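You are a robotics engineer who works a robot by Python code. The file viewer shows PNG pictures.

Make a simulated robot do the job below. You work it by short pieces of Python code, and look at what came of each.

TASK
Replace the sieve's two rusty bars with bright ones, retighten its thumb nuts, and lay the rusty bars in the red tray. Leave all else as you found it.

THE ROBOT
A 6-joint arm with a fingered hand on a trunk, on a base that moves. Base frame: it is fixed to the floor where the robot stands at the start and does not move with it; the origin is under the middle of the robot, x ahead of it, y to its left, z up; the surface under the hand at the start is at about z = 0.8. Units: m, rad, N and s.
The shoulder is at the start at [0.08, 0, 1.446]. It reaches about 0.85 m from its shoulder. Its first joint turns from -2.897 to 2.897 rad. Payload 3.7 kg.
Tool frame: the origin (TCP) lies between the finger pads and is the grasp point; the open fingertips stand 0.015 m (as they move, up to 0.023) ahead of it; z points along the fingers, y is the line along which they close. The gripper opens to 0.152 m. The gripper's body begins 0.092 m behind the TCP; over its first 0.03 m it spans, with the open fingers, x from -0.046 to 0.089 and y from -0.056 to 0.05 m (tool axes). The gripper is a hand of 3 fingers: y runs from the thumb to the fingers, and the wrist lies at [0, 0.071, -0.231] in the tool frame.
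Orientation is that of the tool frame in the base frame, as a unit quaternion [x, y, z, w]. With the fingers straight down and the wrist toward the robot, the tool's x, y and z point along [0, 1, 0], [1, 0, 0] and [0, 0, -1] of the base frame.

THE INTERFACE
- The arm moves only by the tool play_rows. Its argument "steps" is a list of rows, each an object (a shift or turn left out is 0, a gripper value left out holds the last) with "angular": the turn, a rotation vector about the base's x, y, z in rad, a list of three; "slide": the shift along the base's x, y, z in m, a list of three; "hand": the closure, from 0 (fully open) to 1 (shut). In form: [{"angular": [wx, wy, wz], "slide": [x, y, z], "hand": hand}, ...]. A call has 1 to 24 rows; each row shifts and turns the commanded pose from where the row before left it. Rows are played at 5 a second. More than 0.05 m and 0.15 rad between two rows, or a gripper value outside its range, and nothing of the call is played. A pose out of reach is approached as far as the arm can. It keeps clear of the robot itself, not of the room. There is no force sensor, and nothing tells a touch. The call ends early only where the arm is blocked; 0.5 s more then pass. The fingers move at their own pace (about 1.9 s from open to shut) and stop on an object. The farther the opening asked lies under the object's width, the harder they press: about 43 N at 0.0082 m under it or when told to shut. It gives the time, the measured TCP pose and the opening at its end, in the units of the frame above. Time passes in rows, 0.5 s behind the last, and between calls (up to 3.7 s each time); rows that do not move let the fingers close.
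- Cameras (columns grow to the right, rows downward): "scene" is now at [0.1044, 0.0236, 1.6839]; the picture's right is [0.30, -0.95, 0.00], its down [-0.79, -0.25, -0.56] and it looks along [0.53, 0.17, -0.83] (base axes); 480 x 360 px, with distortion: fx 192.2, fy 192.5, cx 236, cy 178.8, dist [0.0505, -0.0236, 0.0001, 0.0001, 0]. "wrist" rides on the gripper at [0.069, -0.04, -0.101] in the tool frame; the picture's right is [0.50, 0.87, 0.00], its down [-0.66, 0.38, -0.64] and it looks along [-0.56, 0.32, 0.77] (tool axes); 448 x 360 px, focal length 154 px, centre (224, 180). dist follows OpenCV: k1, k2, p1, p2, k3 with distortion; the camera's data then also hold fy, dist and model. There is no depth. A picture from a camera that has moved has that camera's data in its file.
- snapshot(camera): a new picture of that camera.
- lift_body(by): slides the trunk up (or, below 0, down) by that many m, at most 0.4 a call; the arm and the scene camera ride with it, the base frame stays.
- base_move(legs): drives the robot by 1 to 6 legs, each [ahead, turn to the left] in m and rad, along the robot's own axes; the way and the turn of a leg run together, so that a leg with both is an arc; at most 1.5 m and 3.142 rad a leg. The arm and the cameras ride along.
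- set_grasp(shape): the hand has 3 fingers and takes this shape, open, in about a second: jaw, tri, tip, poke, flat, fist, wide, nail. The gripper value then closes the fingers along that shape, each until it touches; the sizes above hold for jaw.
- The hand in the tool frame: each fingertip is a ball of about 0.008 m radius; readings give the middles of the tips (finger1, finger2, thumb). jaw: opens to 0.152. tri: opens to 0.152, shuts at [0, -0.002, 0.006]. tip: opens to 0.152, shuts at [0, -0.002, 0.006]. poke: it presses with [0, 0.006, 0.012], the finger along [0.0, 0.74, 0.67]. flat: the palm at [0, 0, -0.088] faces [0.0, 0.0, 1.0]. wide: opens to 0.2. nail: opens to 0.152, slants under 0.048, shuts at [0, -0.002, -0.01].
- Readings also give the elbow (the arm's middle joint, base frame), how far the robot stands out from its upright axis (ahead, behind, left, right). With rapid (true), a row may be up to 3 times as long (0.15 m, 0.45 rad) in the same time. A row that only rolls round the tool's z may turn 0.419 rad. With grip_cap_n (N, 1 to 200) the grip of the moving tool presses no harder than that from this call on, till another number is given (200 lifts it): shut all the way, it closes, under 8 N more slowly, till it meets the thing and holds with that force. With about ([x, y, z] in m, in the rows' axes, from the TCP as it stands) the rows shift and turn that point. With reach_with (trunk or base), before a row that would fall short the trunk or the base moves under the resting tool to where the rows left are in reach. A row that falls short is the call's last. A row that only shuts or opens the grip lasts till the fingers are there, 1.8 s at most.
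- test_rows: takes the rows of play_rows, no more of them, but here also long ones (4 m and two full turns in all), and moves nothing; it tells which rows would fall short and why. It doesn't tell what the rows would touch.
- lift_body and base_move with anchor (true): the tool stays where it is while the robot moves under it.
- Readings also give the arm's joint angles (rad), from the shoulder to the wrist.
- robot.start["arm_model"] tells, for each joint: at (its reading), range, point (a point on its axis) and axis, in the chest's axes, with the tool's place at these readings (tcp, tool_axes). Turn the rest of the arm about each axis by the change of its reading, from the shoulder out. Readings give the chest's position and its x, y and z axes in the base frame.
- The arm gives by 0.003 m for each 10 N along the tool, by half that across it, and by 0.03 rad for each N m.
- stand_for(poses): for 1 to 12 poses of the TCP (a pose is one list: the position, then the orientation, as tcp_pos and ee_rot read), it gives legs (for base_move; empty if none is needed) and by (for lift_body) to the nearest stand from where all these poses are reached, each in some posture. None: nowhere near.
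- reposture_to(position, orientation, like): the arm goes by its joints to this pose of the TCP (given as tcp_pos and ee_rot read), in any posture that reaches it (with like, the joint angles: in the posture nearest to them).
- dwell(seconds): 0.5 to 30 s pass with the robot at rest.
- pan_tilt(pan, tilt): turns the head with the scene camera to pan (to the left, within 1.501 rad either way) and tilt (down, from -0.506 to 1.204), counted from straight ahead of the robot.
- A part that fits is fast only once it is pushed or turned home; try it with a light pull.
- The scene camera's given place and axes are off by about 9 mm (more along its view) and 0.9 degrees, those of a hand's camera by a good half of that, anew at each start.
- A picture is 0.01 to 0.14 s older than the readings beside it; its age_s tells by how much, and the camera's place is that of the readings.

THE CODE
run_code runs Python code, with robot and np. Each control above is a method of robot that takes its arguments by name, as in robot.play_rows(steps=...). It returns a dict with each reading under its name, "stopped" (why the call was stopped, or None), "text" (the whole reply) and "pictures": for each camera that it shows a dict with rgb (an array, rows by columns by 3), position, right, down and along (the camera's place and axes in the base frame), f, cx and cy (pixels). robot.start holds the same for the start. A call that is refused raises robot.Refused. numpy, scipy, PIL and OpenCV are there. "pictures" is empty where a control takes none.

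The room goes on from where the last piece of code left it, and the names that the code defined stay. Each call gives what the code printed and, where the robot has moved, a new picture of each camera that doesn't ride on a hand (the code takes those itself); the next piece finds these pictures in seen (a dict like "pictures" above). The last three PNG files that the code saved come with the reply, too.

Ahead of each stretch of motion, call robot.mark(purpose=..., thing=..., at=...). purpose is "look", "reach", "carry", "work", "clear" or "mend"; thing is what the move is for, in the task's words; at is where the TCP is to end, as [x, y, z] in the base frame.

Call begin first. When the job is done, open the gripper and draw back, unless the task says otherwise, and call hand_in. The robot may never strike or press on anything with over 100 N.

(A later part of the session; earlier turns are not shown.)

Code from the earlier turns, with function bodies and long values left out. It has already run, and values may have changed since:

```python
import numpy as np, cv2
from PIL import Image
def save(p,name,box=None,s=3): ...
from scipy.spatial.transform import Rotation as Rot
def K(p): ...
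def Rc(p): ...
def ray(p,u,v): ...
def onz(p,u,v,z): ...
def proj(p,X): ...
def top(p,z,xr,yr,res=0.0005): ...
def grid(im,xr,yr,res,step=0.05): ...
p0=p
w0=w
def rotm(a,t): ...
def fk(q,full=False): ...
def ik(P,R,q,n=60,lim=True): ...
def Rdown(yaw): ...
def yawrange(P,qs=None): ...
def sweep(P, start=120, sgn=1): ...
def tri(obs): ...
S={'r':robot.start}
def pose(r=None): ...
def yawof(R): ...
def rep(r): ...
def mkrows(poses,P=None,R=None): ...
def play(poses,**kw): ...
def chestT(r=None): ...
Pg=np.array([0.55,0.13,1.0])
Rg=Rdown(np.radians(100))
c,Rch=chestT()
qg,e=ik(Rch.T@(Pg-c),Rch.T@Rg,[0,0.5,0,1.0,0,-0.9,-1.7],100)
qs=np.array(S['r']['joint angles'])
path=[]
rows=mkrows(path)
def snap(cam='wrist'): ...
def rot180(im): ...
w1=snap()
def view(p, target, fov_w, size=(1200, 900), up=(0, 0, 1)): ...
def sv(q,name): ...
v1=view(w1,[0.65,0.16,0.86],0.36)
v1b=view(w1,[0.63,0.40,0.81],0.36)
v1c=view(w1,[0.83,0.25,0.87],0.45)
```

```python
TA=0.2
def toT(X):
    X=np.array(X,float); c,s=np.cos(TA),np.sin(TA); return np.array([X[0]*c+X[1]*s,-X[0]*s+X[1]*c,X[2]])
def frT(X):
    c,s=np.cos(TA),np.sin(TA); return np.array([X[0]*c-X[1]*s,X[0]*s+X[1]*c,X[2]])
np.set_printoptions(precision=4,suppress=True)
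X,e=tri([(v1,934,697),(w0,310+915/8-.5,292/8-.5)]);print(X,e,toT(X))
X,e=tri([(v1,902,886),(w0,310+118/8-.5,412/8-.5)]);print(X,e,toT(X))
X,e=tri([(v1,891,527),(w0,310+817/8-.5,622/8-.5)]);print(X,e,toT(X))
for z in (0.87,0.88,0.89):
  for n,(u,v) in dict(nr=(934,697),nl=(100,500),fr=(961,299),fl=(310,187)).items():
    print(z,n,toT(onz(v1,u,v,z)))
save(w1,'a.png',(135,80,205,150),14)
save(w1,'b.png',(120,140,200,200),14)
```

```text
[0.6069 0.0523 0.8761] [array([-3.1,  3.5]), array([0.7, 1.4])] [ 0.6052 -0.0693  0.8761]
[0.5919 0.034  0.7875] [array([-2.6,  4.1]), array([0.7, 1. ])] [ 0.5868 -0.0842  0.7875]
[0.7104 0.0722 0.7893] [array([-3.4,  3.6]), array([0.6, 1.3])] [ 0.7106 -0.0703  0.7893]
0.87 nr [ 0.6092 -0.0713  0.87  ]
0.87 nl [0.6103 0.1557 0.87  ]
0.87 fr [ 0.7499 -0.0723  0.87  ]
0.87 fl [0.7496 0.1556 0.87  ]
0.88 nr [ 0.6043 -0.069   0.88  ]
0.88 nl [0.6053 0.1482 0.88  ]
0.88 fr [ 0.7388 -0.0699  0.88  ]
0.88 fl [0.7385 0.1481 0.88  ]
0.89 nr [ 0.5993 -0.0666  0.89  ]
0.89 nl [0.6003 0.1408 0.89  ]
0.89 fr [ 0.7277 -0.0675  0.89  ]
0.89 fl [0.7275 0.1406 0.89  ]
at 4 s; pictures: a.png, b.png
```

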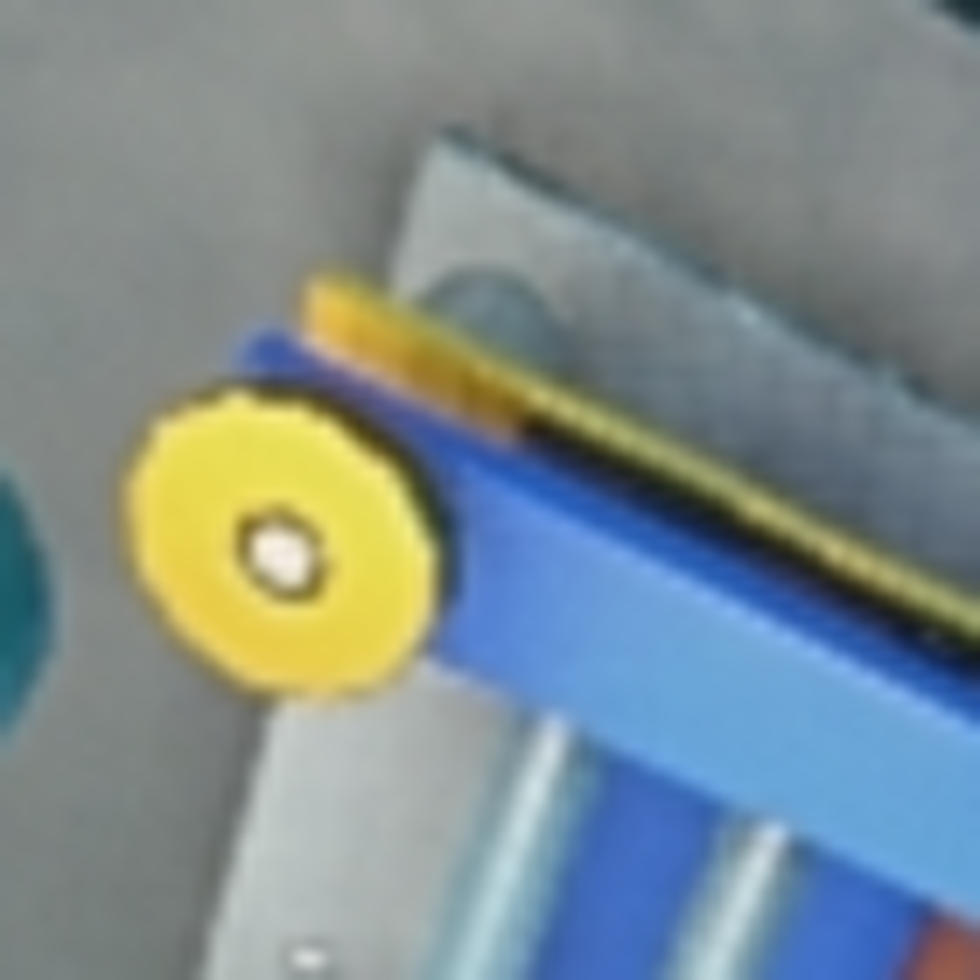

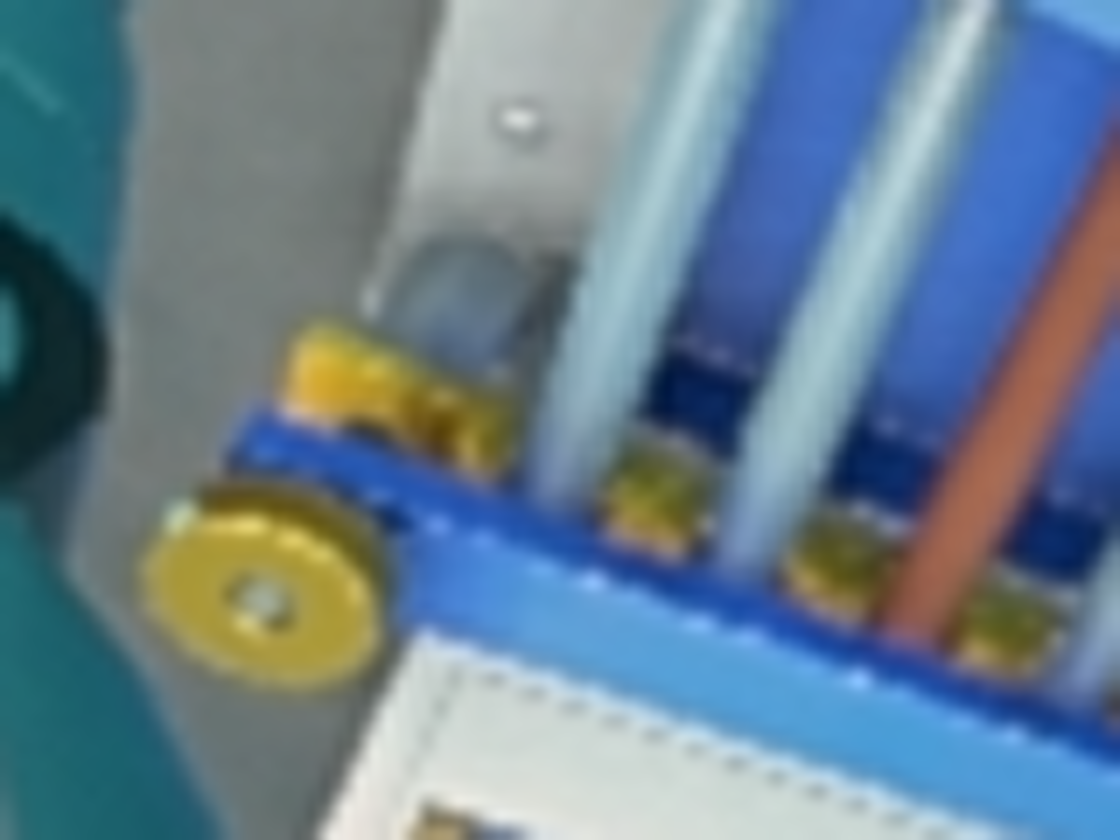

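```python
def Rt(yaw,al=0):
    return Rdown(np.radians(yaw))@rotm([1,0,0],np.radians(al))
def sweep2(P,al,start=120):
    q,e=ik(np.array(P),Rt(start,al),[0,0.5,0,1.0,0,-0.9,-2.0],100)
    if e>1e-3: return None
    res=[]
    for d in(-1,1):
        qq=q.copy(); y=start
        while abs(y)<400:
            q2,e=ik(np.array(P),Rt(y+10*d,al),qq,25)
            if e>1e-3: break
            qq=q2;y+=10*d
        res.append(y)
    return res
print(Rt(0,5)@np.array([0,0.071,-0.231]))
for al in (0,-3,-6):
  for h in (-0.60,-0.56,-0.52):
    print(al,h,[(rho,sweep2([rho+0.08,0,h],al)) for rho in (0.30,0.34,0.37,0.40,0.43,0.46,0.49)])
for z in (0.0,0.1,0.2,0.3):
    print(z,[onz(w0,u/2,v/2,z) for u,v in ((65,0),(130,62),(200,98),(260,103),(310,70),(335,5))])
```

```text
[0.0909 0.     0.2239]
0 -0.6 [(0.3, [60, 170]), (0.34, [60, 170]), (0.37, [40, 170]), (0.4, [-170, 170]), (0.43, [50, 170]), (0.46, [80, 170]), (0.49, [100, 170])]
0 -0.56 [(0.3, [80, 170]), (0.34, [70, 170]), (0.37, [70, 170]), (0.4, [60, 170]), (0.43, [-170, 170]), (0.46, [50, 170]), (0.49, [80, 170])]
0 -0.52 [(0.3, [90, 170]), (0.34, [90, 170]), (0.37, [80, 170]), (0.4, [80, 170]), (0.43, [70, 170]), (0.46, [50, 170]), (0.49, [60, 170])]
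-3 -0.6 [(0.3, [60, 170]), (0.34, [50, 170]), (0.37, [40, 170]), (0.4, [-170, 170]), (0.43, [20, 170]), (0.46, [70, 170]), (0.49, [100, 170])]
-3 -0.56 [(0.3, [80, 170]), (0.34, [70, 170]), (0.37, [70, 170]), (0.4, [60, 170]), (0.43, [40, 170]), (0.46, [30, 170]), (0.49, [70, 170])]
-3 -0.52 [(0.3, [90, 170]), (0.34, [90, 170]), (0.37, [80, 170]), (0.4, [80, 170]), (0.43, [70, 170]), (0.46, [50, 170]), (0.49, [40, 170])]
-6 -0.6 [(0.3, [60, 170]), (0.34, [50, 170]), (0.37, [40, 170]), (0.4, [-170, 170]), (0.43, [-170, 170]), (0.46, [60, 170]), (0.49, [100, 170])]
-6 -0.56 [(0.3, [70, 170]), (0.34, [70, 170]), (0.37, [60, 170]), (0.4, [60, 170]), (0.43, [40, 170]), (0.46, [-170, 170]), (0.49, [60, 170])]
-6 -0.52 [(0.3, [90, 170]), (0.34, [80, 170]), (0.37, [80, 170]), (0.4, [70, 170]), (0.43, [70, 170]), (0.46, [50, 170]), (0.49, [-170, 170])]
0.0 [array([-0.3237, -0.2961,  0.    ]), array([-0.2079, -0.3423,  0.    ]), array([-0.0593, -0.3325,  0.    ]), array([ 0.0739, -0.2669,  0.    ]), array([ 0.1692, -0.1411,  0.    ]), array([ 0.1909, -0.008 ,  0.    ])]
0.1 [array([-0.2444, -0.2696,  0.1   ]), array([-0.1399, -0.3112,  0.1   ]), array([-0.0058, -0.3023,  0.1   ]), array([ 0.1144, -0.2432,  0.1   ]), array([ 0.2003, -0.1297,  0.1   ]), array([ 0.22  , -0.0096,  0.1   ])]
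0.2 [array([-0.1651, -0.243 ,  0.2   ]), array([-0.0719, -0.2801,  0.2   ]), array([ 0.0477, -0.2722,  0.2   ]), array([ 0.1548, -0.2195,  0.2   ]), array([ 0.2315, -0.1183,  0.2   ]), array([ 0.249 , -0.0112,  0.2   ])]
0.3 [array([-0.0858, -0.2165,  0.3   ]), array([-0.0039, -0.2491,  0.3   ]), array([ 0.1011, -0.2421,  0.3   ]), array([ 0.1953, -0.1958,  0.3   ]), array([ 0.2627, -0.1069,  0.3   ]), array([ 0.278 , -0.0128,  0.3   ])]
at 4 s; pictures: none, as the robot has not moved
```

```python
import time
def testsweep(rho,z,y0=165,y1=-165):
    P=np.array([0.08+rho,0,z])
    poses=[(P,Rt(y0))]+[(P,Rt(y)) for y in np.linspace(y0,y1,23)[1:]]
    return robot.test_rows(steps=mkrows(poses))['text']
for rho in (0.30,0.37,0.40,0.42,0.44,0.47):
    print(rho,testsweep(rho,0.877)[:600])
print(onz(p0,203,231,0.0),toT(onz(p0,203,231,0.0)))
```

```text
0.3 would fall short: row 8, 9, 10, 11, 12, 13, 14, 15, 16, 17, 18, 19, 20, 21, 22, 23 (row 8: joint 5 at its end (1 is at the shoulder); short by 0.001 m and 0.192 rad; another posture of the arm reaches the last pose; with reach_with the robot looks for a place from which the rows are in reach)
fingertips at the last pose, as now bent (base frame): [[0.357, -0.081, 0.871], [0.319, 0.06, 0.871], [0.46, 0.022, 0.871]]
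0.37 would fall short: row 9, 10, 11, 12, 13, 14, 15, 16, 17, 18, 19, 20, 21, 22, 23 (row 9: joint 5 at its end (1 is at the shoulder); short by 0.001 m and 0.244 rad; another posture of the arm reaches the last pose; with reach_with the robot looks for a place from which the rows are in reach)
fingertips at the last pose, as now bent (base frame): [[0.427, -0.081, 0.871], [0.389, 0.06, 0.871], [0.53, 0.022, 0.871]]
0.4 would fall short: row 10, 11, 12, 13, 14, 15, 16, 17 (row 10: joint 5 at its end (1 is at the shoulder); short by 0.003 m and 0.297 rad; another posture of the arm reaches the last pose; with reach_with the robot looks for a place from which the rows are in reach)
fingertips at the last pose, as now bent (base frame): [[0.457, -0.081, 0.871], [0.419, 0.06, 0.871], [0.56, 0.022, 0.871]]
0.42 every row is in reach
fingertips at the last pose, as now bent (base frame): [[0.477, -0.081, 0.871], [0.439, 0.06, 0.871], [0.58, 0.022, 0.871]]
0.44 would fall short: row 12, 13 (row 12: the arm is stretched; short by 0.002 m and 0.279 rad; another posture of the arm reaches the last pose; with reach_with the robot looks for a place from which the rows are in reach)
fingertips at the last pose, as now bent (base frame): [[0.497, -0.081, 0.871], [0.459, 0.06, 0.871], [0.6, 0.022, 0.871]]
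0.47 would fall short: row 9, 10, 11, 12, 13, 14, 15, 16, 17, 18, 19 (row 9: the arm is stretched; short by 0.003 m and 0.297 rad; another posture of the arm reaches the last pose; with reach_with the robot looks for a place from which the rows are in reach)
fingertips at the last pose, as now bent (base frame): [[0.527, -0.081, 0.871], [0.489, 0.06, 0.871], [0.63, 0.022, 0.871]]
[0.562  0.4769 0.    ] [0.6455 0.3557 0.    ]
at 4 s; pictures: scene
```

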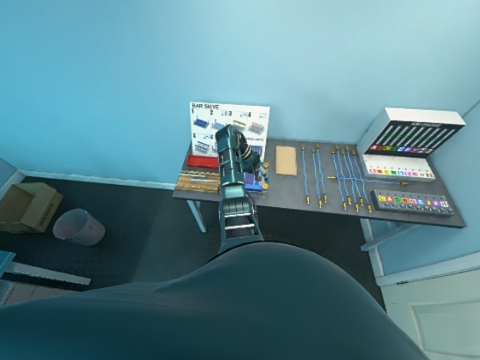

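```python
robot.mark(purpose='reach',thing='near thumb nuts of the sieve',at=[0.657,0.22,1.0])
r=robot.base_move(legs=[[0.134,0.15]]); rep(r); print(r['text'])
S['P'],S['R']=pose()
w2=snap(); save(w2,'a.png',None,3)
v2=view(w2,frT([0.68,0.04,0.86]),0.36,up=frT([1,0,0.3])); sv(v2,'b.png')
```

```text
t 5.5 P [0.6559 0.2201 1.0001] yaw 108.5 z [-0.003 -0.007 -1.   ] w 0.1518 stopped None q [-0.414, 0.66, 0.0, 1.168, -0.73, -1.923, -1.559] chest [0.133, 0.01, 1.4473]
time: 5.5
tcp_pos: [0.6559, 0.2201, 1.0001]
ee_rot: [-0.161, 0.987, -0.003, -0.002]
gripper_width: 0.1518
shape: jaw
fingertips: [[0.0728, 0.0424, 0.0063], [-0.0733, 0.0412, 0.0057], [-0.0001, -0.0841, 0.0068]]
joint angles: [-0.414, 0.66, 0.0, 1.168, -0.73, -1.923, -1.559]
elbow: [0.4141, 0.15, 1.1995]
trunk travel left (down, up): [-0.807, 0.033]
robot x, y, heading: [0.1328, 0.0128, 0.15]
stands out: [0.626, 0.268, 0.304, 0.304]
chest position: [0.133, 0.01, 1.4473]
chest axes: [[0.9887, 0.15, 0.0004], [-0.15, 0.9887, -0.0001], [-0.0004, 0.0, 1.0]]
head pan, tilt: [0.307, 0.979]
at 5 s; pictures: scene, a.png, b.png
```

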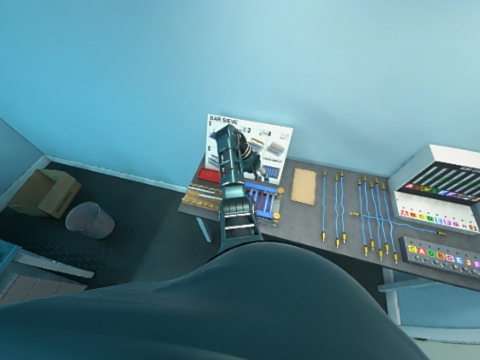

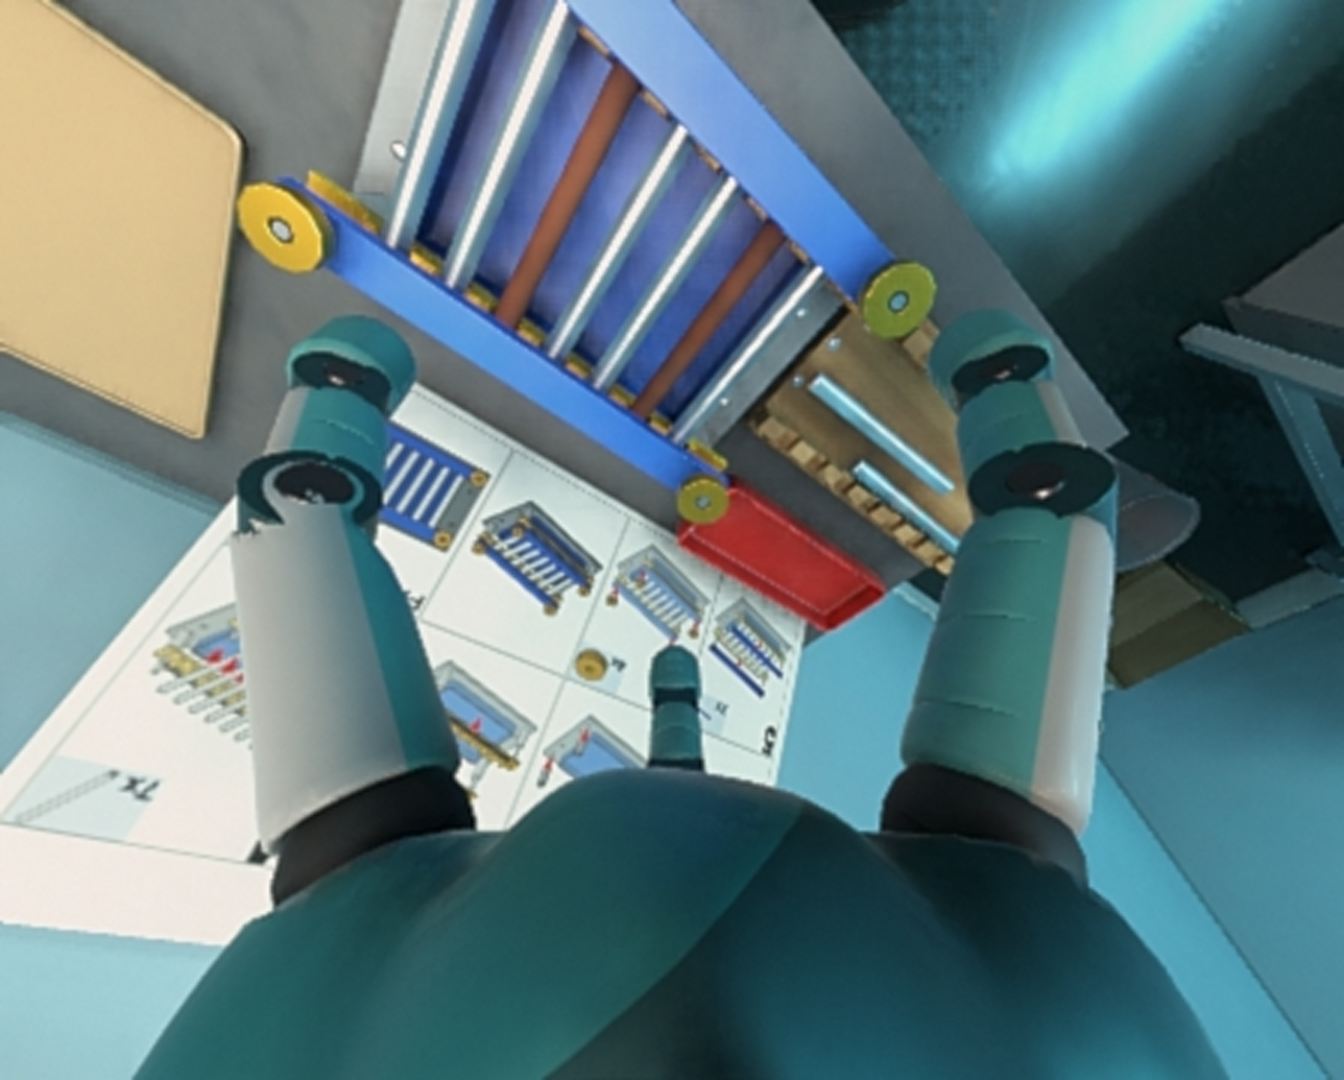

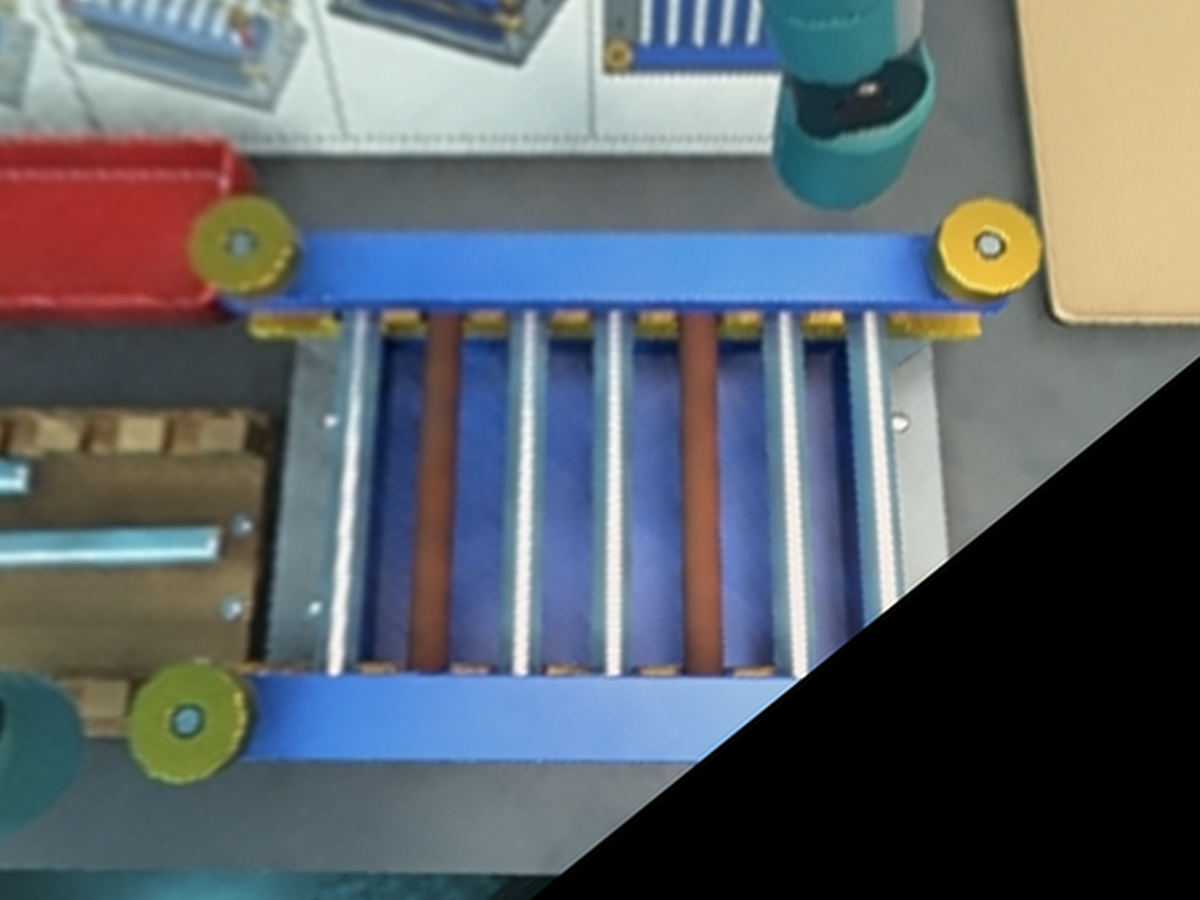

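```python
def stud_c(p,u,v,rad):
    im=p['rgb'].astype(float); yel=(im[...,0]+im[...,1])/2-im[...,2]
    for _ in range(4):
        U,V=np.meshgrid(np.arange(im.shape[1]),np.arange(im.shape[0]))
        d=np.hypot(U-u,V-v)
        ref=np.median(yel[(d>rad)&(d<rad+1.5)])
        wgt=np.clip(1-yel/ref-0.15,0,0.7)*(d<=rad)
        u,v=(wgt*U).sum()/wgt.sum(),(wgt*V).sum()/wgt.sum()
    return (round(u,2),round(v,2))
def vp(vw,p,u,v):
    return tuple(proj(p,vw['position']+ray(vw,u,v))[0])
def crops(items,name,R=12,s=10,n=5):
    ims=[]
    for p,u,v in items:
        M=np.array([[1/s,0,u-R],[0,1/s,v-R]])
        im=cv2.warpAffine(np.ascontiguousarray(p['rgb']),M,(2*R*s,2*R*s),flags=cv2.INTER_CUBIC|cv2.WARP_INVERSE_MAP)
        cv2.drawMarker(im,(R*s,R*s),(255,0,0),cv2.MARKER_CROSS,12,1); ims.append(im)
    while len(ims)%n: ims.append(np.zeros_like(ims[0]))
    sv(np.vstack([np.hstack(ims[i:i+n]) for i in range(0,len(ims),n)]),name)
OBS={}
OBS['nr']=[(w0,*stud_c(w0,424,36,11)),(w1,*stud_c(w1,*vp(v1,w1,934,697),4.5))]
OBS['nl']=[(w1,*stud_c(w1,*vp(v1,w1,100,500),3.5)),(w2,*stud_c(w2,*vp(v2,w2,188,720),5))]
OBS['fr']=[(w1,*stud_c(w1,*vp(v1,w1,961,299),3.3)),(w2,*stud_c(w2,*vp(v2,w2,989,244),6))]
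OBS['fl']=[(w1,*stud_c(w1,*vp(v1,w1,310,187),2.5)),(w2,*stud_c(w2,*vp(v2,w2,240,243),3.3))]
OBS['s1']=[(w0,310+817/8-.5,622/8-.5),(w1,*vp(v1,w1,891,527)),(w2,*vp(v2,w2,900,423))]
OBS['c1']=[(w0,310+118/8-.5,412/8-.5),(w1,*vp(v1,w1,902,886))]
crops([o for k in OBS for o in OBS[k]],'a.png')
for k in OBS:
    X,e=tri(OBS[k]); print(k,toT(X),e)
sv(view(w2,frT([0.9,0.2,0.9]),0.25),'b.png')
sv(view(w2,frT([0.67,0.3,0.8]),0.36,up=frT([1,0,0.3])),'c.png')
```

```text
nr [ 0.6056 -0.0691  0.8755] [array([0.7, 1.5]), array([ 0.7, -0.5])]
nl [0.6039 0.1455 0.8822] [array([-0.5, -0.2]), array([0.7, 0.2])]
fr [ 0.7335 -0.0697  0.8849] [array([-0.7,  0.2]), array([1.3, 0.1])]
fl [0.7367 0.1457 0.8808] [array([-0.4, -0.1]), array([0.6, 0.2])]
s1 [ 0.705  -0.0714  0.7964] [array([1.9, 1.4]), array([-0.3, -1.1]), array([1.7, 1. ])]
c1 [ 0.5868 -0.0842  0.7875] [array([0.7, 1. ]), array([ 0.6, -0.6])]
at 5 s; pictures: a.png, b.png, c.png
```

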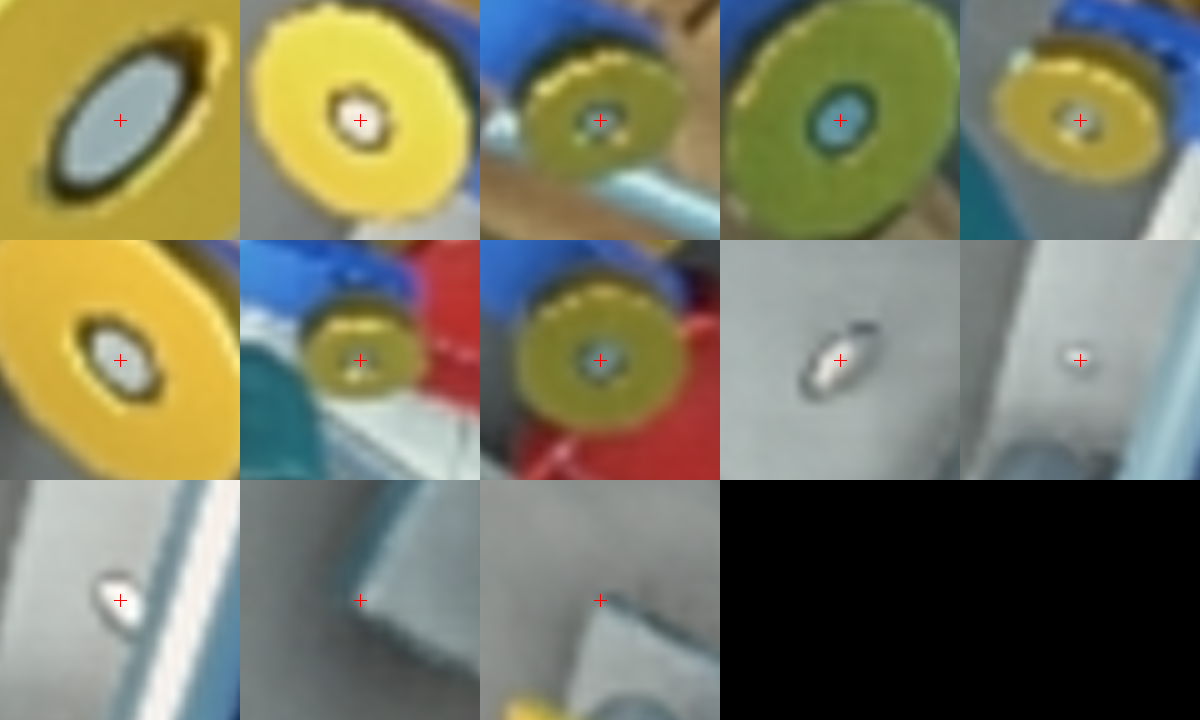

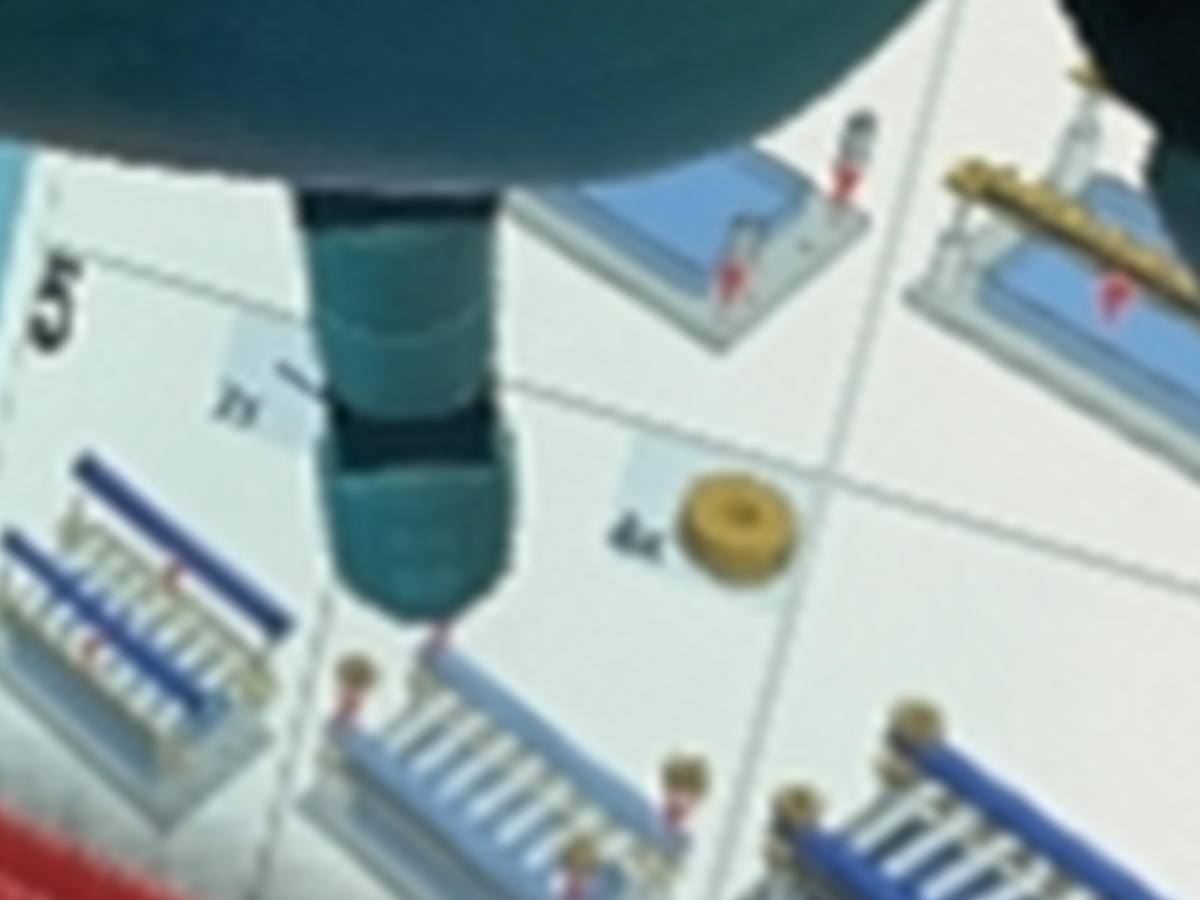

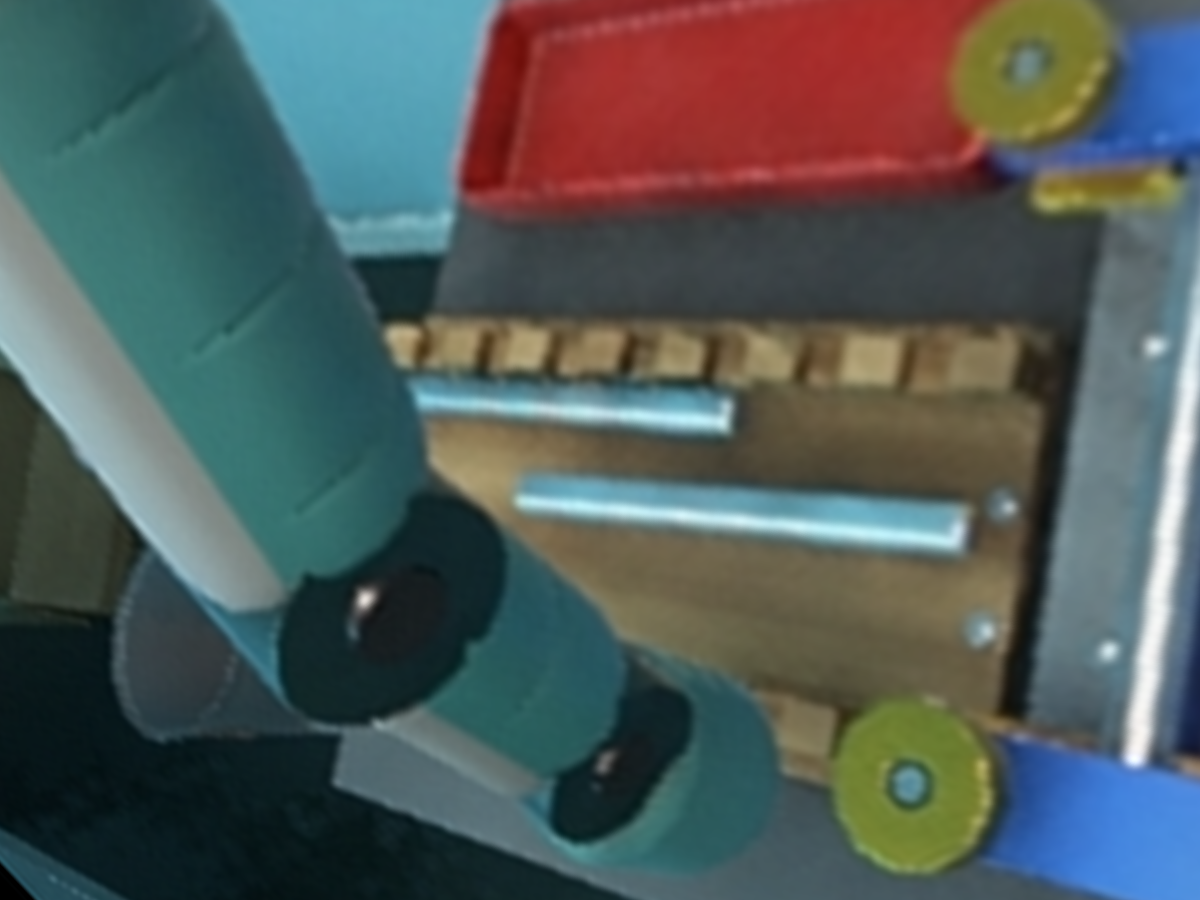

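```python
from scipy.optimize import least_squares
CAL=np.zeros(6)
def cal(p,c=None):
    c=CAL if c is None else c
    p=p.get('raw',p)
    R=Rc(p); U_,_,Vt=np.linalg.svd(R); R=U_@Vt
    R2=R@Rot.from_rotvec(c[3:6]).as_matrix()
    q=dict(p); q['raw']=p; q['position']=np.array(p['position'])+R@c[:3]
    q['right'],q['down'],q['along']=R2[:,0],R2[:,1],R2[:,2]
    return q
def pj(p,X):
    Y=(np.atleast_2d(X)-p['position'])@Rc(p); return np.stack([Y[:,0]/Y[:,2]*p['f']+p['cx'],Y[:,1]/Y[:,2]*p['f']+p['cy']],1)
OBS['c1'][1]=(w1,OBS['c1'][1][1]+0.3,OBS['c1'][1][2]+0.7)
OBS['s1'][2]=(w2,OBS['s1'][2][1]+0.4,OBS['s1'][2][2]+0.6)
v2c=view(w2,frT([0.67,0.3,0.8]),0.36,up=frT([1,0,0.3]))
OBS['rs1']=[(w1,*vp(v1b,w1,703,721)),(w2,*vp(v2c,w2,1002,505))]
def BA(OBS,same=(('nr','nl','fr','fl'),),extra=None,verbose=True):
    keys=list(OBS); views=[]
    for k in keys:
        for o in OBS[k]:
            if not any(o[0] is v for v in views): views.append(o[0])
    vi=lambda p:[i for i,v in enumerate(views) if v is p][0]
    X0=np.array([tri([(cal(o[0]),o[1],o[2]) for o in OBS[k]])[0] if len(OBS[k])>1 else onz(cal(OBS[k][0][0]),*OBS[k][0][1:3],0.87) for k in keys])
    nv=len(views)
    def f(x):
        c=x[:6]; dv=x[6:6+6*nv].reshape(nv,6); X=x[6+6*nv:].reshape(-1,3)
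        cs=[cal(v,c+dv[i]) for i,v in enumerate(views)]
        res=[c[:3]/0.003,c[3:]/0.007,(dv[:,:3]/0.0004).ravel(),(dv[:,3:]/0.0015).ravel()]
        for i,k in enumerate(keys):
            for o in OBS[k]: res.append((pj(cs[vi(o[0])],X[i])[0]-o[1:3])/(o[3] if len(o)>3 else 0.25))
        for g in same:
            z=np.array([X[keys.index(k),2] for k in g if k in keys]); res.append((z-z.mean())/0.0004)
        if extra: res.append(np.array(extra({k:X[i] for i,k in enumerate(keys)})))
        return np.concatenate(res)
    s=least_squares(f,np.r_[CAL,np.zeros(6*nv),X0.ravel()],x_scale=0.001)
    cov=np.linalg.inv(s.jac.T@s.jac); sd=np.sqrt(np.diag(cov))
    X=s.x[6+6*nv:].reshape(-1,3); sx=sd[6+6*nv:].reshape(-1,3)
    if verbose:
        print('cost',2*s.cost,'n',len(s.fun)-len(s.x),'cal',s.x[:6],'sd',sd[:6])
        for i,k in enumerate(keys): print(k,X[i],'T',toT(X[i]),sx[i])
    return s.x[:6],{k:X[i] for i,k in enumerate(keys)},[(v,s.x[6+6*i:12+6*i]) for i,v in enumerate(views)]
CAL,PTS,DV=BA(OBS)
```

```text
cost 8.248485777740155 n 13 cal [ 0.     -0.002  -0.0016 -0.0006 -0.0017  0.0121] sd [0.001  0.0021 0.0024 0.0039 0.0039 0.0038]
nr [0.6014 0.0509 0.8827] T [ 0.5996 -0.0696  0.8827] [0.0013 0.0008 0.0033]
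nl [0.5618 0.2616 0.8828] T [0.6026 0.1448 0.8828] [0.0013 0.0013 0.0033]
fr [0.7304 0.0744 0.8828] T [ 0.7307 -0.0722  0.8828] [0.0019 0.0013 0.0033]
fl [0.6912 0.2858 0.8827] T [0.7341 0.1427 0.8827] [0.0019 0.0018 0.0033]
s1 [0.7003 0.0692 0.8006] T [ 0.7001 -0.0713  0.8006] [0.0018 0.0013 0.0036]
c1 [0.5878 0.0342 0.7959] T [ 0.5828 -0.0832  0.7959] [0.0014 0.0008 0.004 ]
rs1 [0.6166 0.3035 0.7954] T [0.6646 0.1749 0.7954] [0.0017 0.0021 0.0042]
at 5 s; pictures: none, as the robot has not moved
```

```python
def cv_(p):
    for v,d in DV:
        if v is p: return cal(p,CAL+d)
    return cal(p)
def line(q,pts,col,closed=False,th=1):
    uv=pj(q,np.array(pts)); cv2.polylines(q['rgb'],[np.round(uv*16).astype(np.int32)],closed,col,th,cv2.LINE_AA,4)
def circ(q,C,r,col):
    a=np.linspace(0,2*np.pi,48); line(q,np.array(C)+np.stack([r*np.cos(a),r*np.sin(a),0*a],1),col,True)
q=view(cv_(w0),PTS['nr']-[0,0,0.02],0.09); qa=dict(q); qa['rgb']=q['rgb'].copy()
circ(q,PTS['nr'],0.016,(255,0,0)); circ(q,PTS['nr'],0.004,(255,0,0)); circ(q,PTS['nr']-[0,0,0.010],0.016,(255,255,255))
sv(q,'a.png')
qb=view(cv_(w1),PTS['fr']-[0,0,0.02],0.09)
circ(qb,PTS['fr'],0.016,(255,0,0)); circ(qb,PTS['fr']-[0,0,0.010],0.016,(255,255,255))
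sv(qb,'b.png')
qc=view(cv_(w2),PTS['fr']-[0,0,0.02],0.09)
circ(qc,PTS['fr'],0.016,(255,0,0)); circ(qc,PTS['fr']-[0,0,0.010],0.016,(255,255,255))
sv(qc,'c.png')
```

```text
at 5 s; pictures: a.png, b.png, c.png
```

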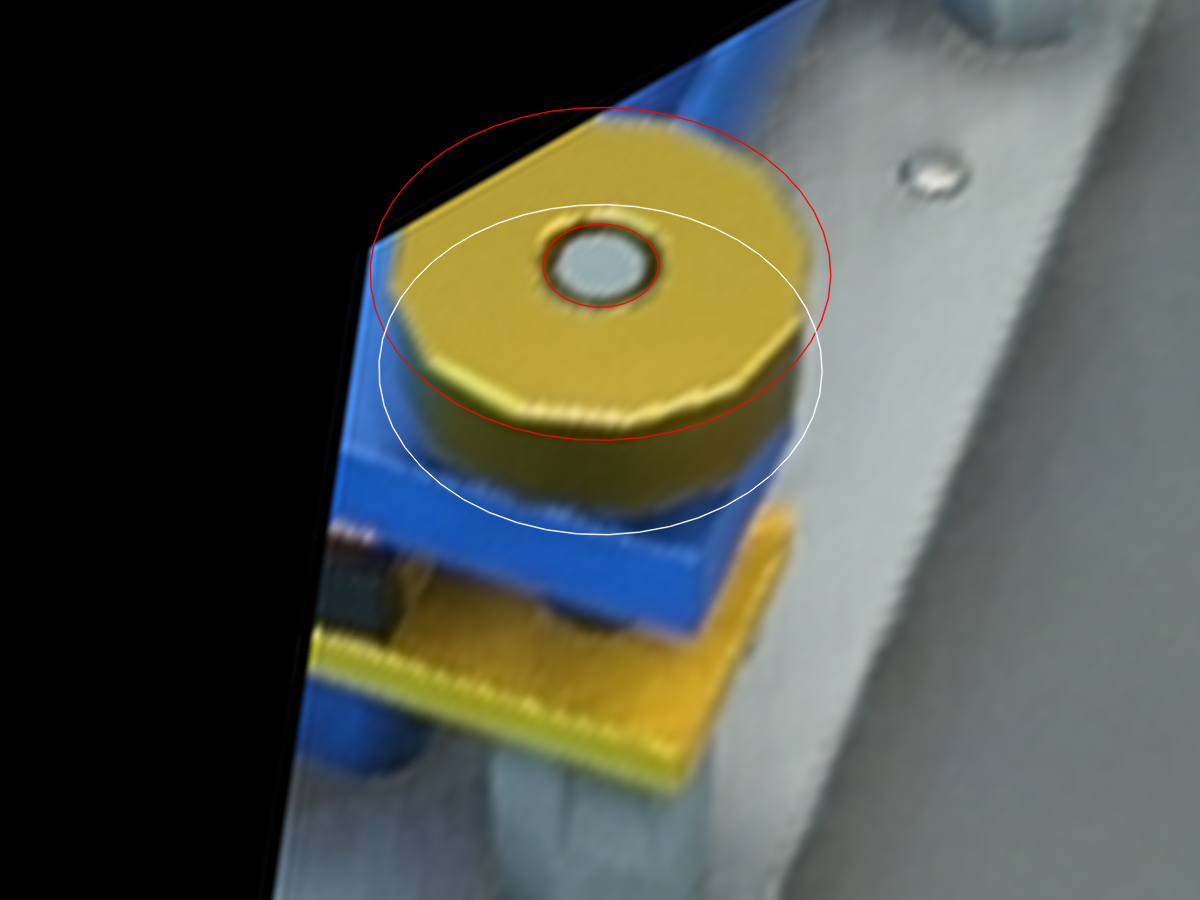

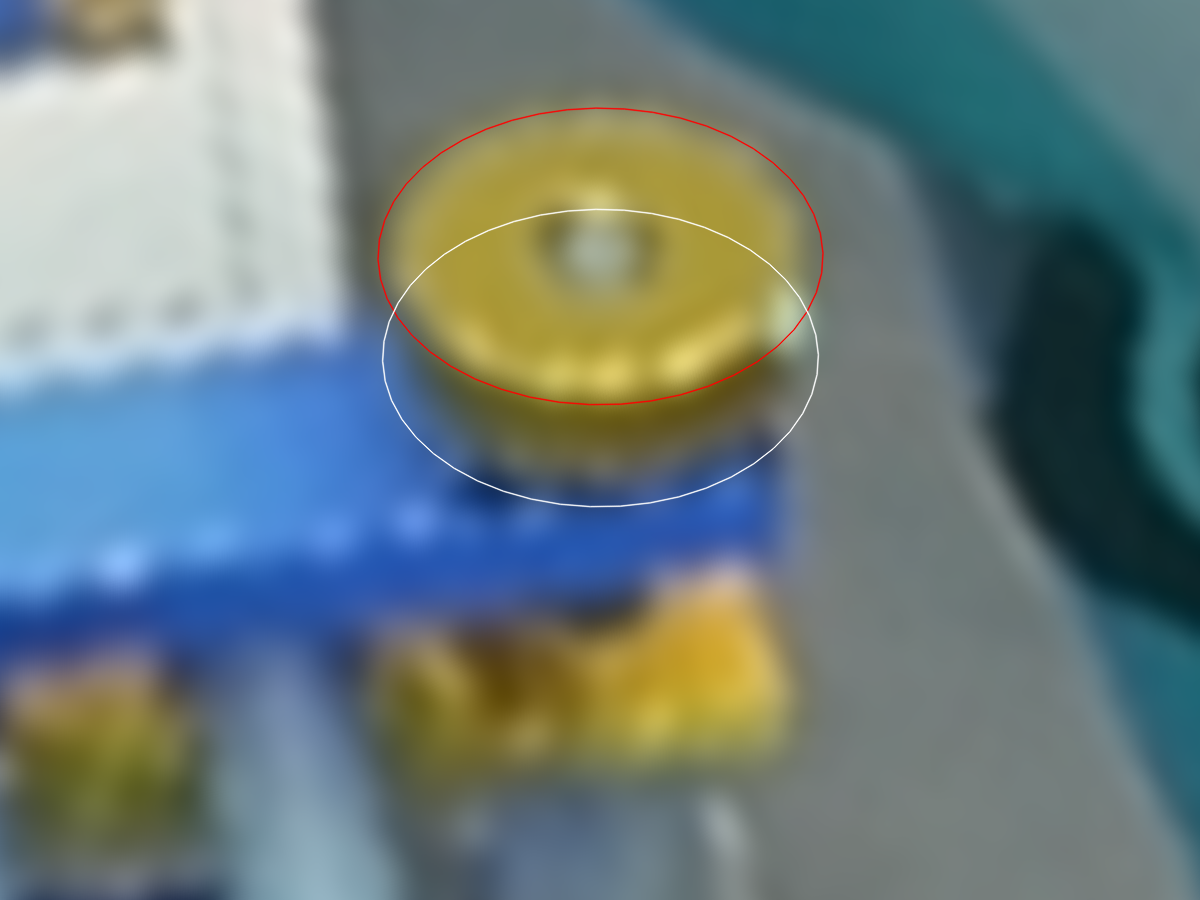

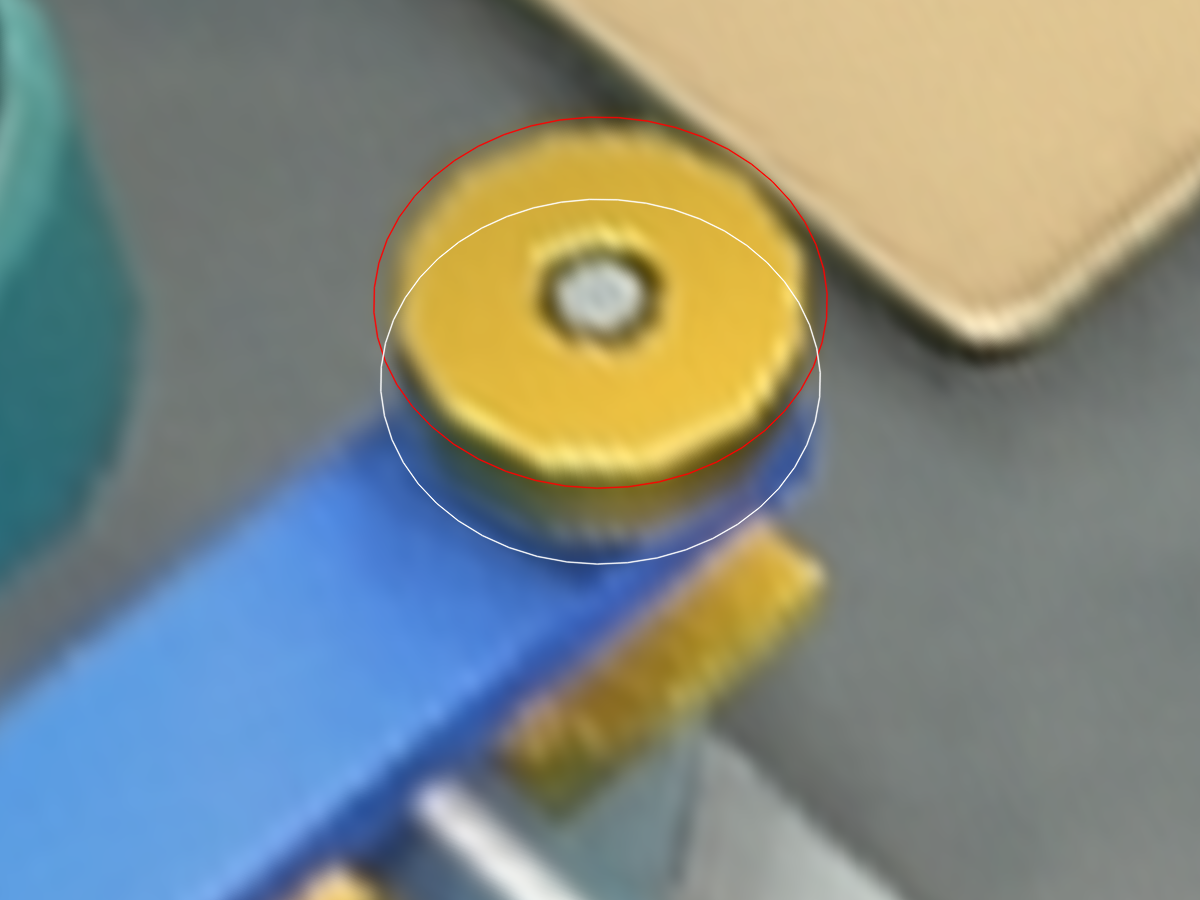

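```python
W0,W1,W2=cv_(w0),cv_(w1),cv_(w2)
def at(vw,P,u,v,z): return toT(onz(P,*vp(vw,P['raw'],u,v),z))
for z in (0.873,0.869,0.866,0.863):
    print(z,'w1 far strip back/front',at(v1,W1,650,255,z),at(v1,W1,650,313,z))
    print(z,'w1 near strip back/front',at(v1,W1,550,592,z),at(v1,W1,550,679,z))
    print(z,'w2 far',at(v2,W2,600,233,z),at(v2,W2,600,298,z),'near',at(v2,W2,500,674,z),at(v2,W2,500,761,z))
    print(z,'w0 corner',toT(onz(q,700,552,z)),toT(onz(q,345,450,z)))
for z in (0.855,0.85,0.845,0.84):
    print(z,[at(v2,W2,u,v,z)[1].round(4) for u,v in ((349,500),(437,500),(526,500),(614,500),(702,500),(791,500),(880,500))])
    print(z,[at(v1,W1,u,v,z)[1].round(4) for u,v in ((330,395),(408,410),(485,425),(568,440),(660,460),(742,480),(832,500))])
```

```text
0.873 w1 far strip back/front [0.7392 0.0262 0.873 ] [0.7131 0.0206 0.873 ]
0.873 w1 near strip back/front [0.6098 0.0248 0.873 ] [0.5869 0.0184 0.873 ]
0.873 w2 far [0.7411 0.039  0.873 ] [0.7202 0.0392 0.873 ] near [0.6129 0.0668 0.873 ] [0.591  0.0663 0.873 ]
0.873 w0 corner [ 0.5854 -0.0823  0.873 ] [ 0.585 -0.056  0.873]
0.869 w1 far strip back/front [0.7436 0.027  0.869 ] [0.7169 0.0213 0.869 ]
0.869 w1 near strip back/front [0.6119 0.0255 0.869 ] [0.5885 0.0191 0.869 ]
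0.869 w2 far [0.7432 0.0391 0.869 ] [0.7219 0.0392 0.869 ] near [0.6128 0.0673 0.869 ] [0.5904 0.0669 0.869 ]
0.869 w0 corner [ 0.5884 -0.0814  0.869 ] [ 0.588  -0.0544  0.869 ]
0.866 w1 far strip back/front [0.7468 0.0276 0.866 ] [0.7199 0.0218 0.866 ]
0.866 w1 near strip back/front [0.6134 0.0261 0.866 ] [0.5898 0.0195 0.866 ]
0.866 w2 far [0.7448 0.0391 0.866 ] [0.7232 0.0393 0.866 ] near [0.6127 0.0677 0.866 ] [0.59   0.0673 0.866 ]
0.866 w0 corner [ 0.5906 -0.0807  0.866 ] [ 0.5902 -0.0531  0.866 ]
0.863 w1 far strip back/front [0.7501 0.0282 0.863 ] [0.7228 0.0223 0.863 ]
0.863 w1 near strip back/front [0.615  0.0267 0.863 ] [0.591 0.02  0.863]
0.863 w2 far [0.7464 0.0391 0.863 ] [0.7245 0.0393 0.863 ] near [0.6126 0.0681 0.863 ] [0.5896 0.0676 0.863 ]
0.863 w0 corner [ 0.5929 -0.0799  0.863 ] [ 0.5924 -0.0519  0.863 ]
0.855 [np.float64(0.1159), np.float64(0.0892), np.float64(0.0622), np.float64(0.0357), np.float64(0.0092), np.float64(-0.0175), np.float64(-0.0441)]
0.855 [np.float64(0.1155), np.float64(0.0891), np.float64(0.0636), np.float64(0.0369), np.float64(0.0078), np.float64(-0.0175), np.float64(-0.0444)]
0.85 [np.float64(0.1175), np.float64(0.0902), np.float64(0.0627), np.float64(0.0356), np.float64(0.0086), np.float64(-0.0186), np.float64(-0.0458)]
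0.85 [np.float64(0.1183), np.float64(0.0913), np.float64(0.0653), np.float64(0.038), np.float64(0.0083), np.float64(-0.0175), np.float64(-0.0449)]
0.845 [np.float64(0.1191), np.float64(0.0913), np.float64(0.0633), np.float64(0.0356), np.float64(0.0081), np.float64(-0.0197), np.float64(-0.0474)]
0.845 [np.float64(0.121), np.float64(0.0935), np.float64(0.067), np.float64(0.0392), np.float64(0.0089), np.float64(-0.0175), np.float64(-0.0455)]
0.84 [np.float64(0.1207), np.float64(0.0924), np.float64(0.0638), np.float64(0.0356), np.float64(0.0075), np.float64(-0.0208), np.float64(-0.0491)]
0.84 [np.float64(0.1237), np.float64(0.0957), np.float64(0.0686), np.float64(0.0403), np.float64(0.0094), np.float64(-0.0175), np.float64(-0.046)]
at 5 s; pictures: none, as the robot has not moved
```

```python
def ball(q,C,r,col):
    a=np.array(C)-q['position']; a/=np.linalg.norm(a); e1=np.cross(a,[0.3,0.2,1]); e1/=np.linalg.norm(e1); e2=np.cross(a,e1)
    t=np.linspace(0,2*np.pi,40); line(q,np.array(C)+r*(np.cos(t)[:,None]*e1+np.sin(t)[:,None]*e2),col,True)
CAMT=np.array([0.069,-0.04,-0.101])
def tipviews(p,r,name,wd=0.05):
    P,R=pose(r); Pc=cal(p); ims=[]
    for t in r['fingertips']:
        C=P+R@np.array(t); q=view(Pc,C,wd,(450,450)); ball(q,C,0.008,(255,0,0)); ims.append(q['rgb'])
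    sv(np.hstack(ims),name)
r2=S['r']
P,R=pose(r2); print(R.T@(w2['position']-P), R.T@Rc(w2))
tipviews(w2,r2,'a.png')
```

```text
[ 0.0685 -0.0398 -0.1006] [[ 0.4995 -0.6614 -0.5595]
 [ 0.8662  0.3802  0.3241]
 [-0.0016 -0.6466  0.7628]]
at 5 s; pictures: a.png
```

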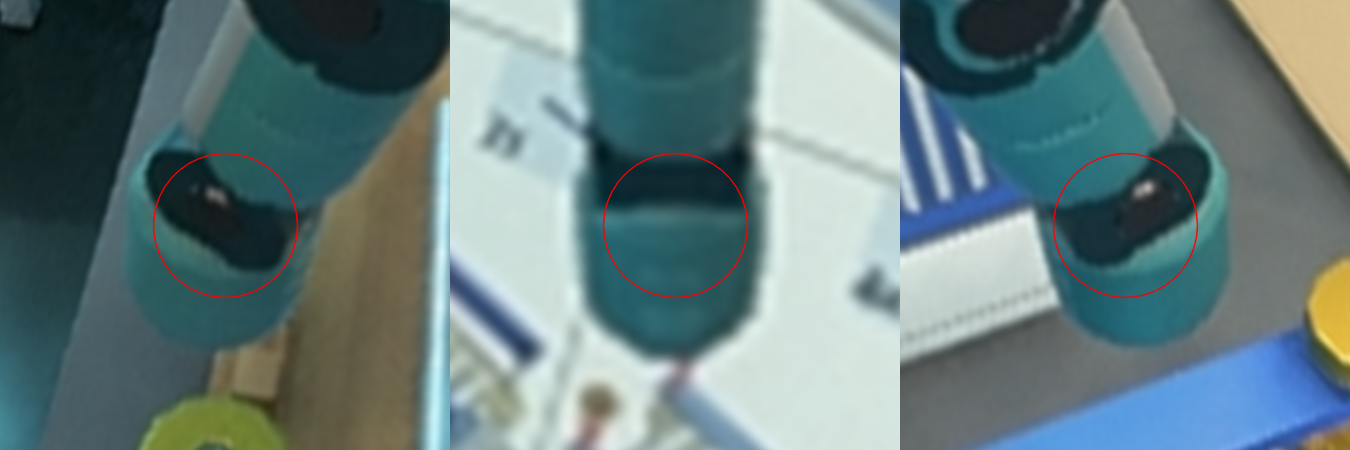

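```python
def band(h):
    ok=[]
    for rho in np.arange(0.36,0.48,0.002):
        q,e=ik(np.array([rho+0.08,0,h]),Rt(0),[0,0.6,0,0.7,0,-1.9,0],60)
        if e<3e-4: ok.append(rho)
    return (round(ok[0],3),round(ok[-1],3)) if ok else None
for h in (-0.61,-0.60,-0.59,-0.58,-0.57,-0.56,-0.55,-0.54): print(h,band(h))
def shoulder():
    c,Rch=chestT(); return c+Rch@np.array([0.08,0,0])
def polar(X):
    d=np.array(X)-shoulder(); return np.hypot(d[0],d[1]),np.degrees(np.arctan2(d[1],d[0])),d[2]
for k in ('nr','nl'): print(k,polar(PTS[k]))
from scipy.spatial.transform import Slerp
def seg(P1,R1,n=None,P0=None,R0=None,hand=None,vmax=0.035,wmax=0.13,ease=False):
    P0=S['P'] if P0 is None else P0; R0=S['R'] if R0 is None else R0
    P1=np.array(P1,float); rv=Rot.from_matrix(R1@R0.T).as_rotvec()
    if n is None: n=max(1,int(np.ceil(max(np.linalg.norm(P1-P0)/vmax,np.linalg.norm(rv)/wmax))))
    return [(P0+(P1-P0)*s,Rot.from_rotvec(rv*s).as_matrix()@R0,hand) for s in np.arange(1,n+1)/n]
def test(poses):
    t=robot.test_rows(steps=mkrows(poses))['text']; print(t); return t
Rtilt=rotm([0,1,0],np.radians(-28))@Rt(85)
print(Rtilt[:,2])
path=seg([0.585,0.06,0.945],Rtilt,hand=0.45)
test(path)
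```

```text
-0.61 (np.float64(0.374), np.float64(0.402))
-0.6 (np.float64(0.388), np.float64(0.41))
-0.59 (np.float64(0.4), np.float64(0.418))
-0.58 (np.float64(0.412), np.float64(0.426))
-0.57 (np.float64(0.422), np.float64(0.432))
-0.56 (np.float64(0.43), np.float64(0.438))
-0.55 (np.float64(0.438), np.float64(0.444))
-0.54 (np.float64(0.446), np.float64(0.45))
nr (np.float64(0.3904038864653933), np.float64(4.246500274621214), np.float64(-0.5646532046919001))
nl (np.float64(0.4239131435627581), np.float64(34.41922625519605), np.float64(-0.5645256882968466))
[ 0.4695  0.     -0.8829]
every row is in reach
fingertips at the last pose, as now bent (base frame): [[0.528, 0.109, 0.907], [0.656, 0.096, 0.976], [0.582, -0.023, 0.936]]
at 5 s; pictures: scene
```

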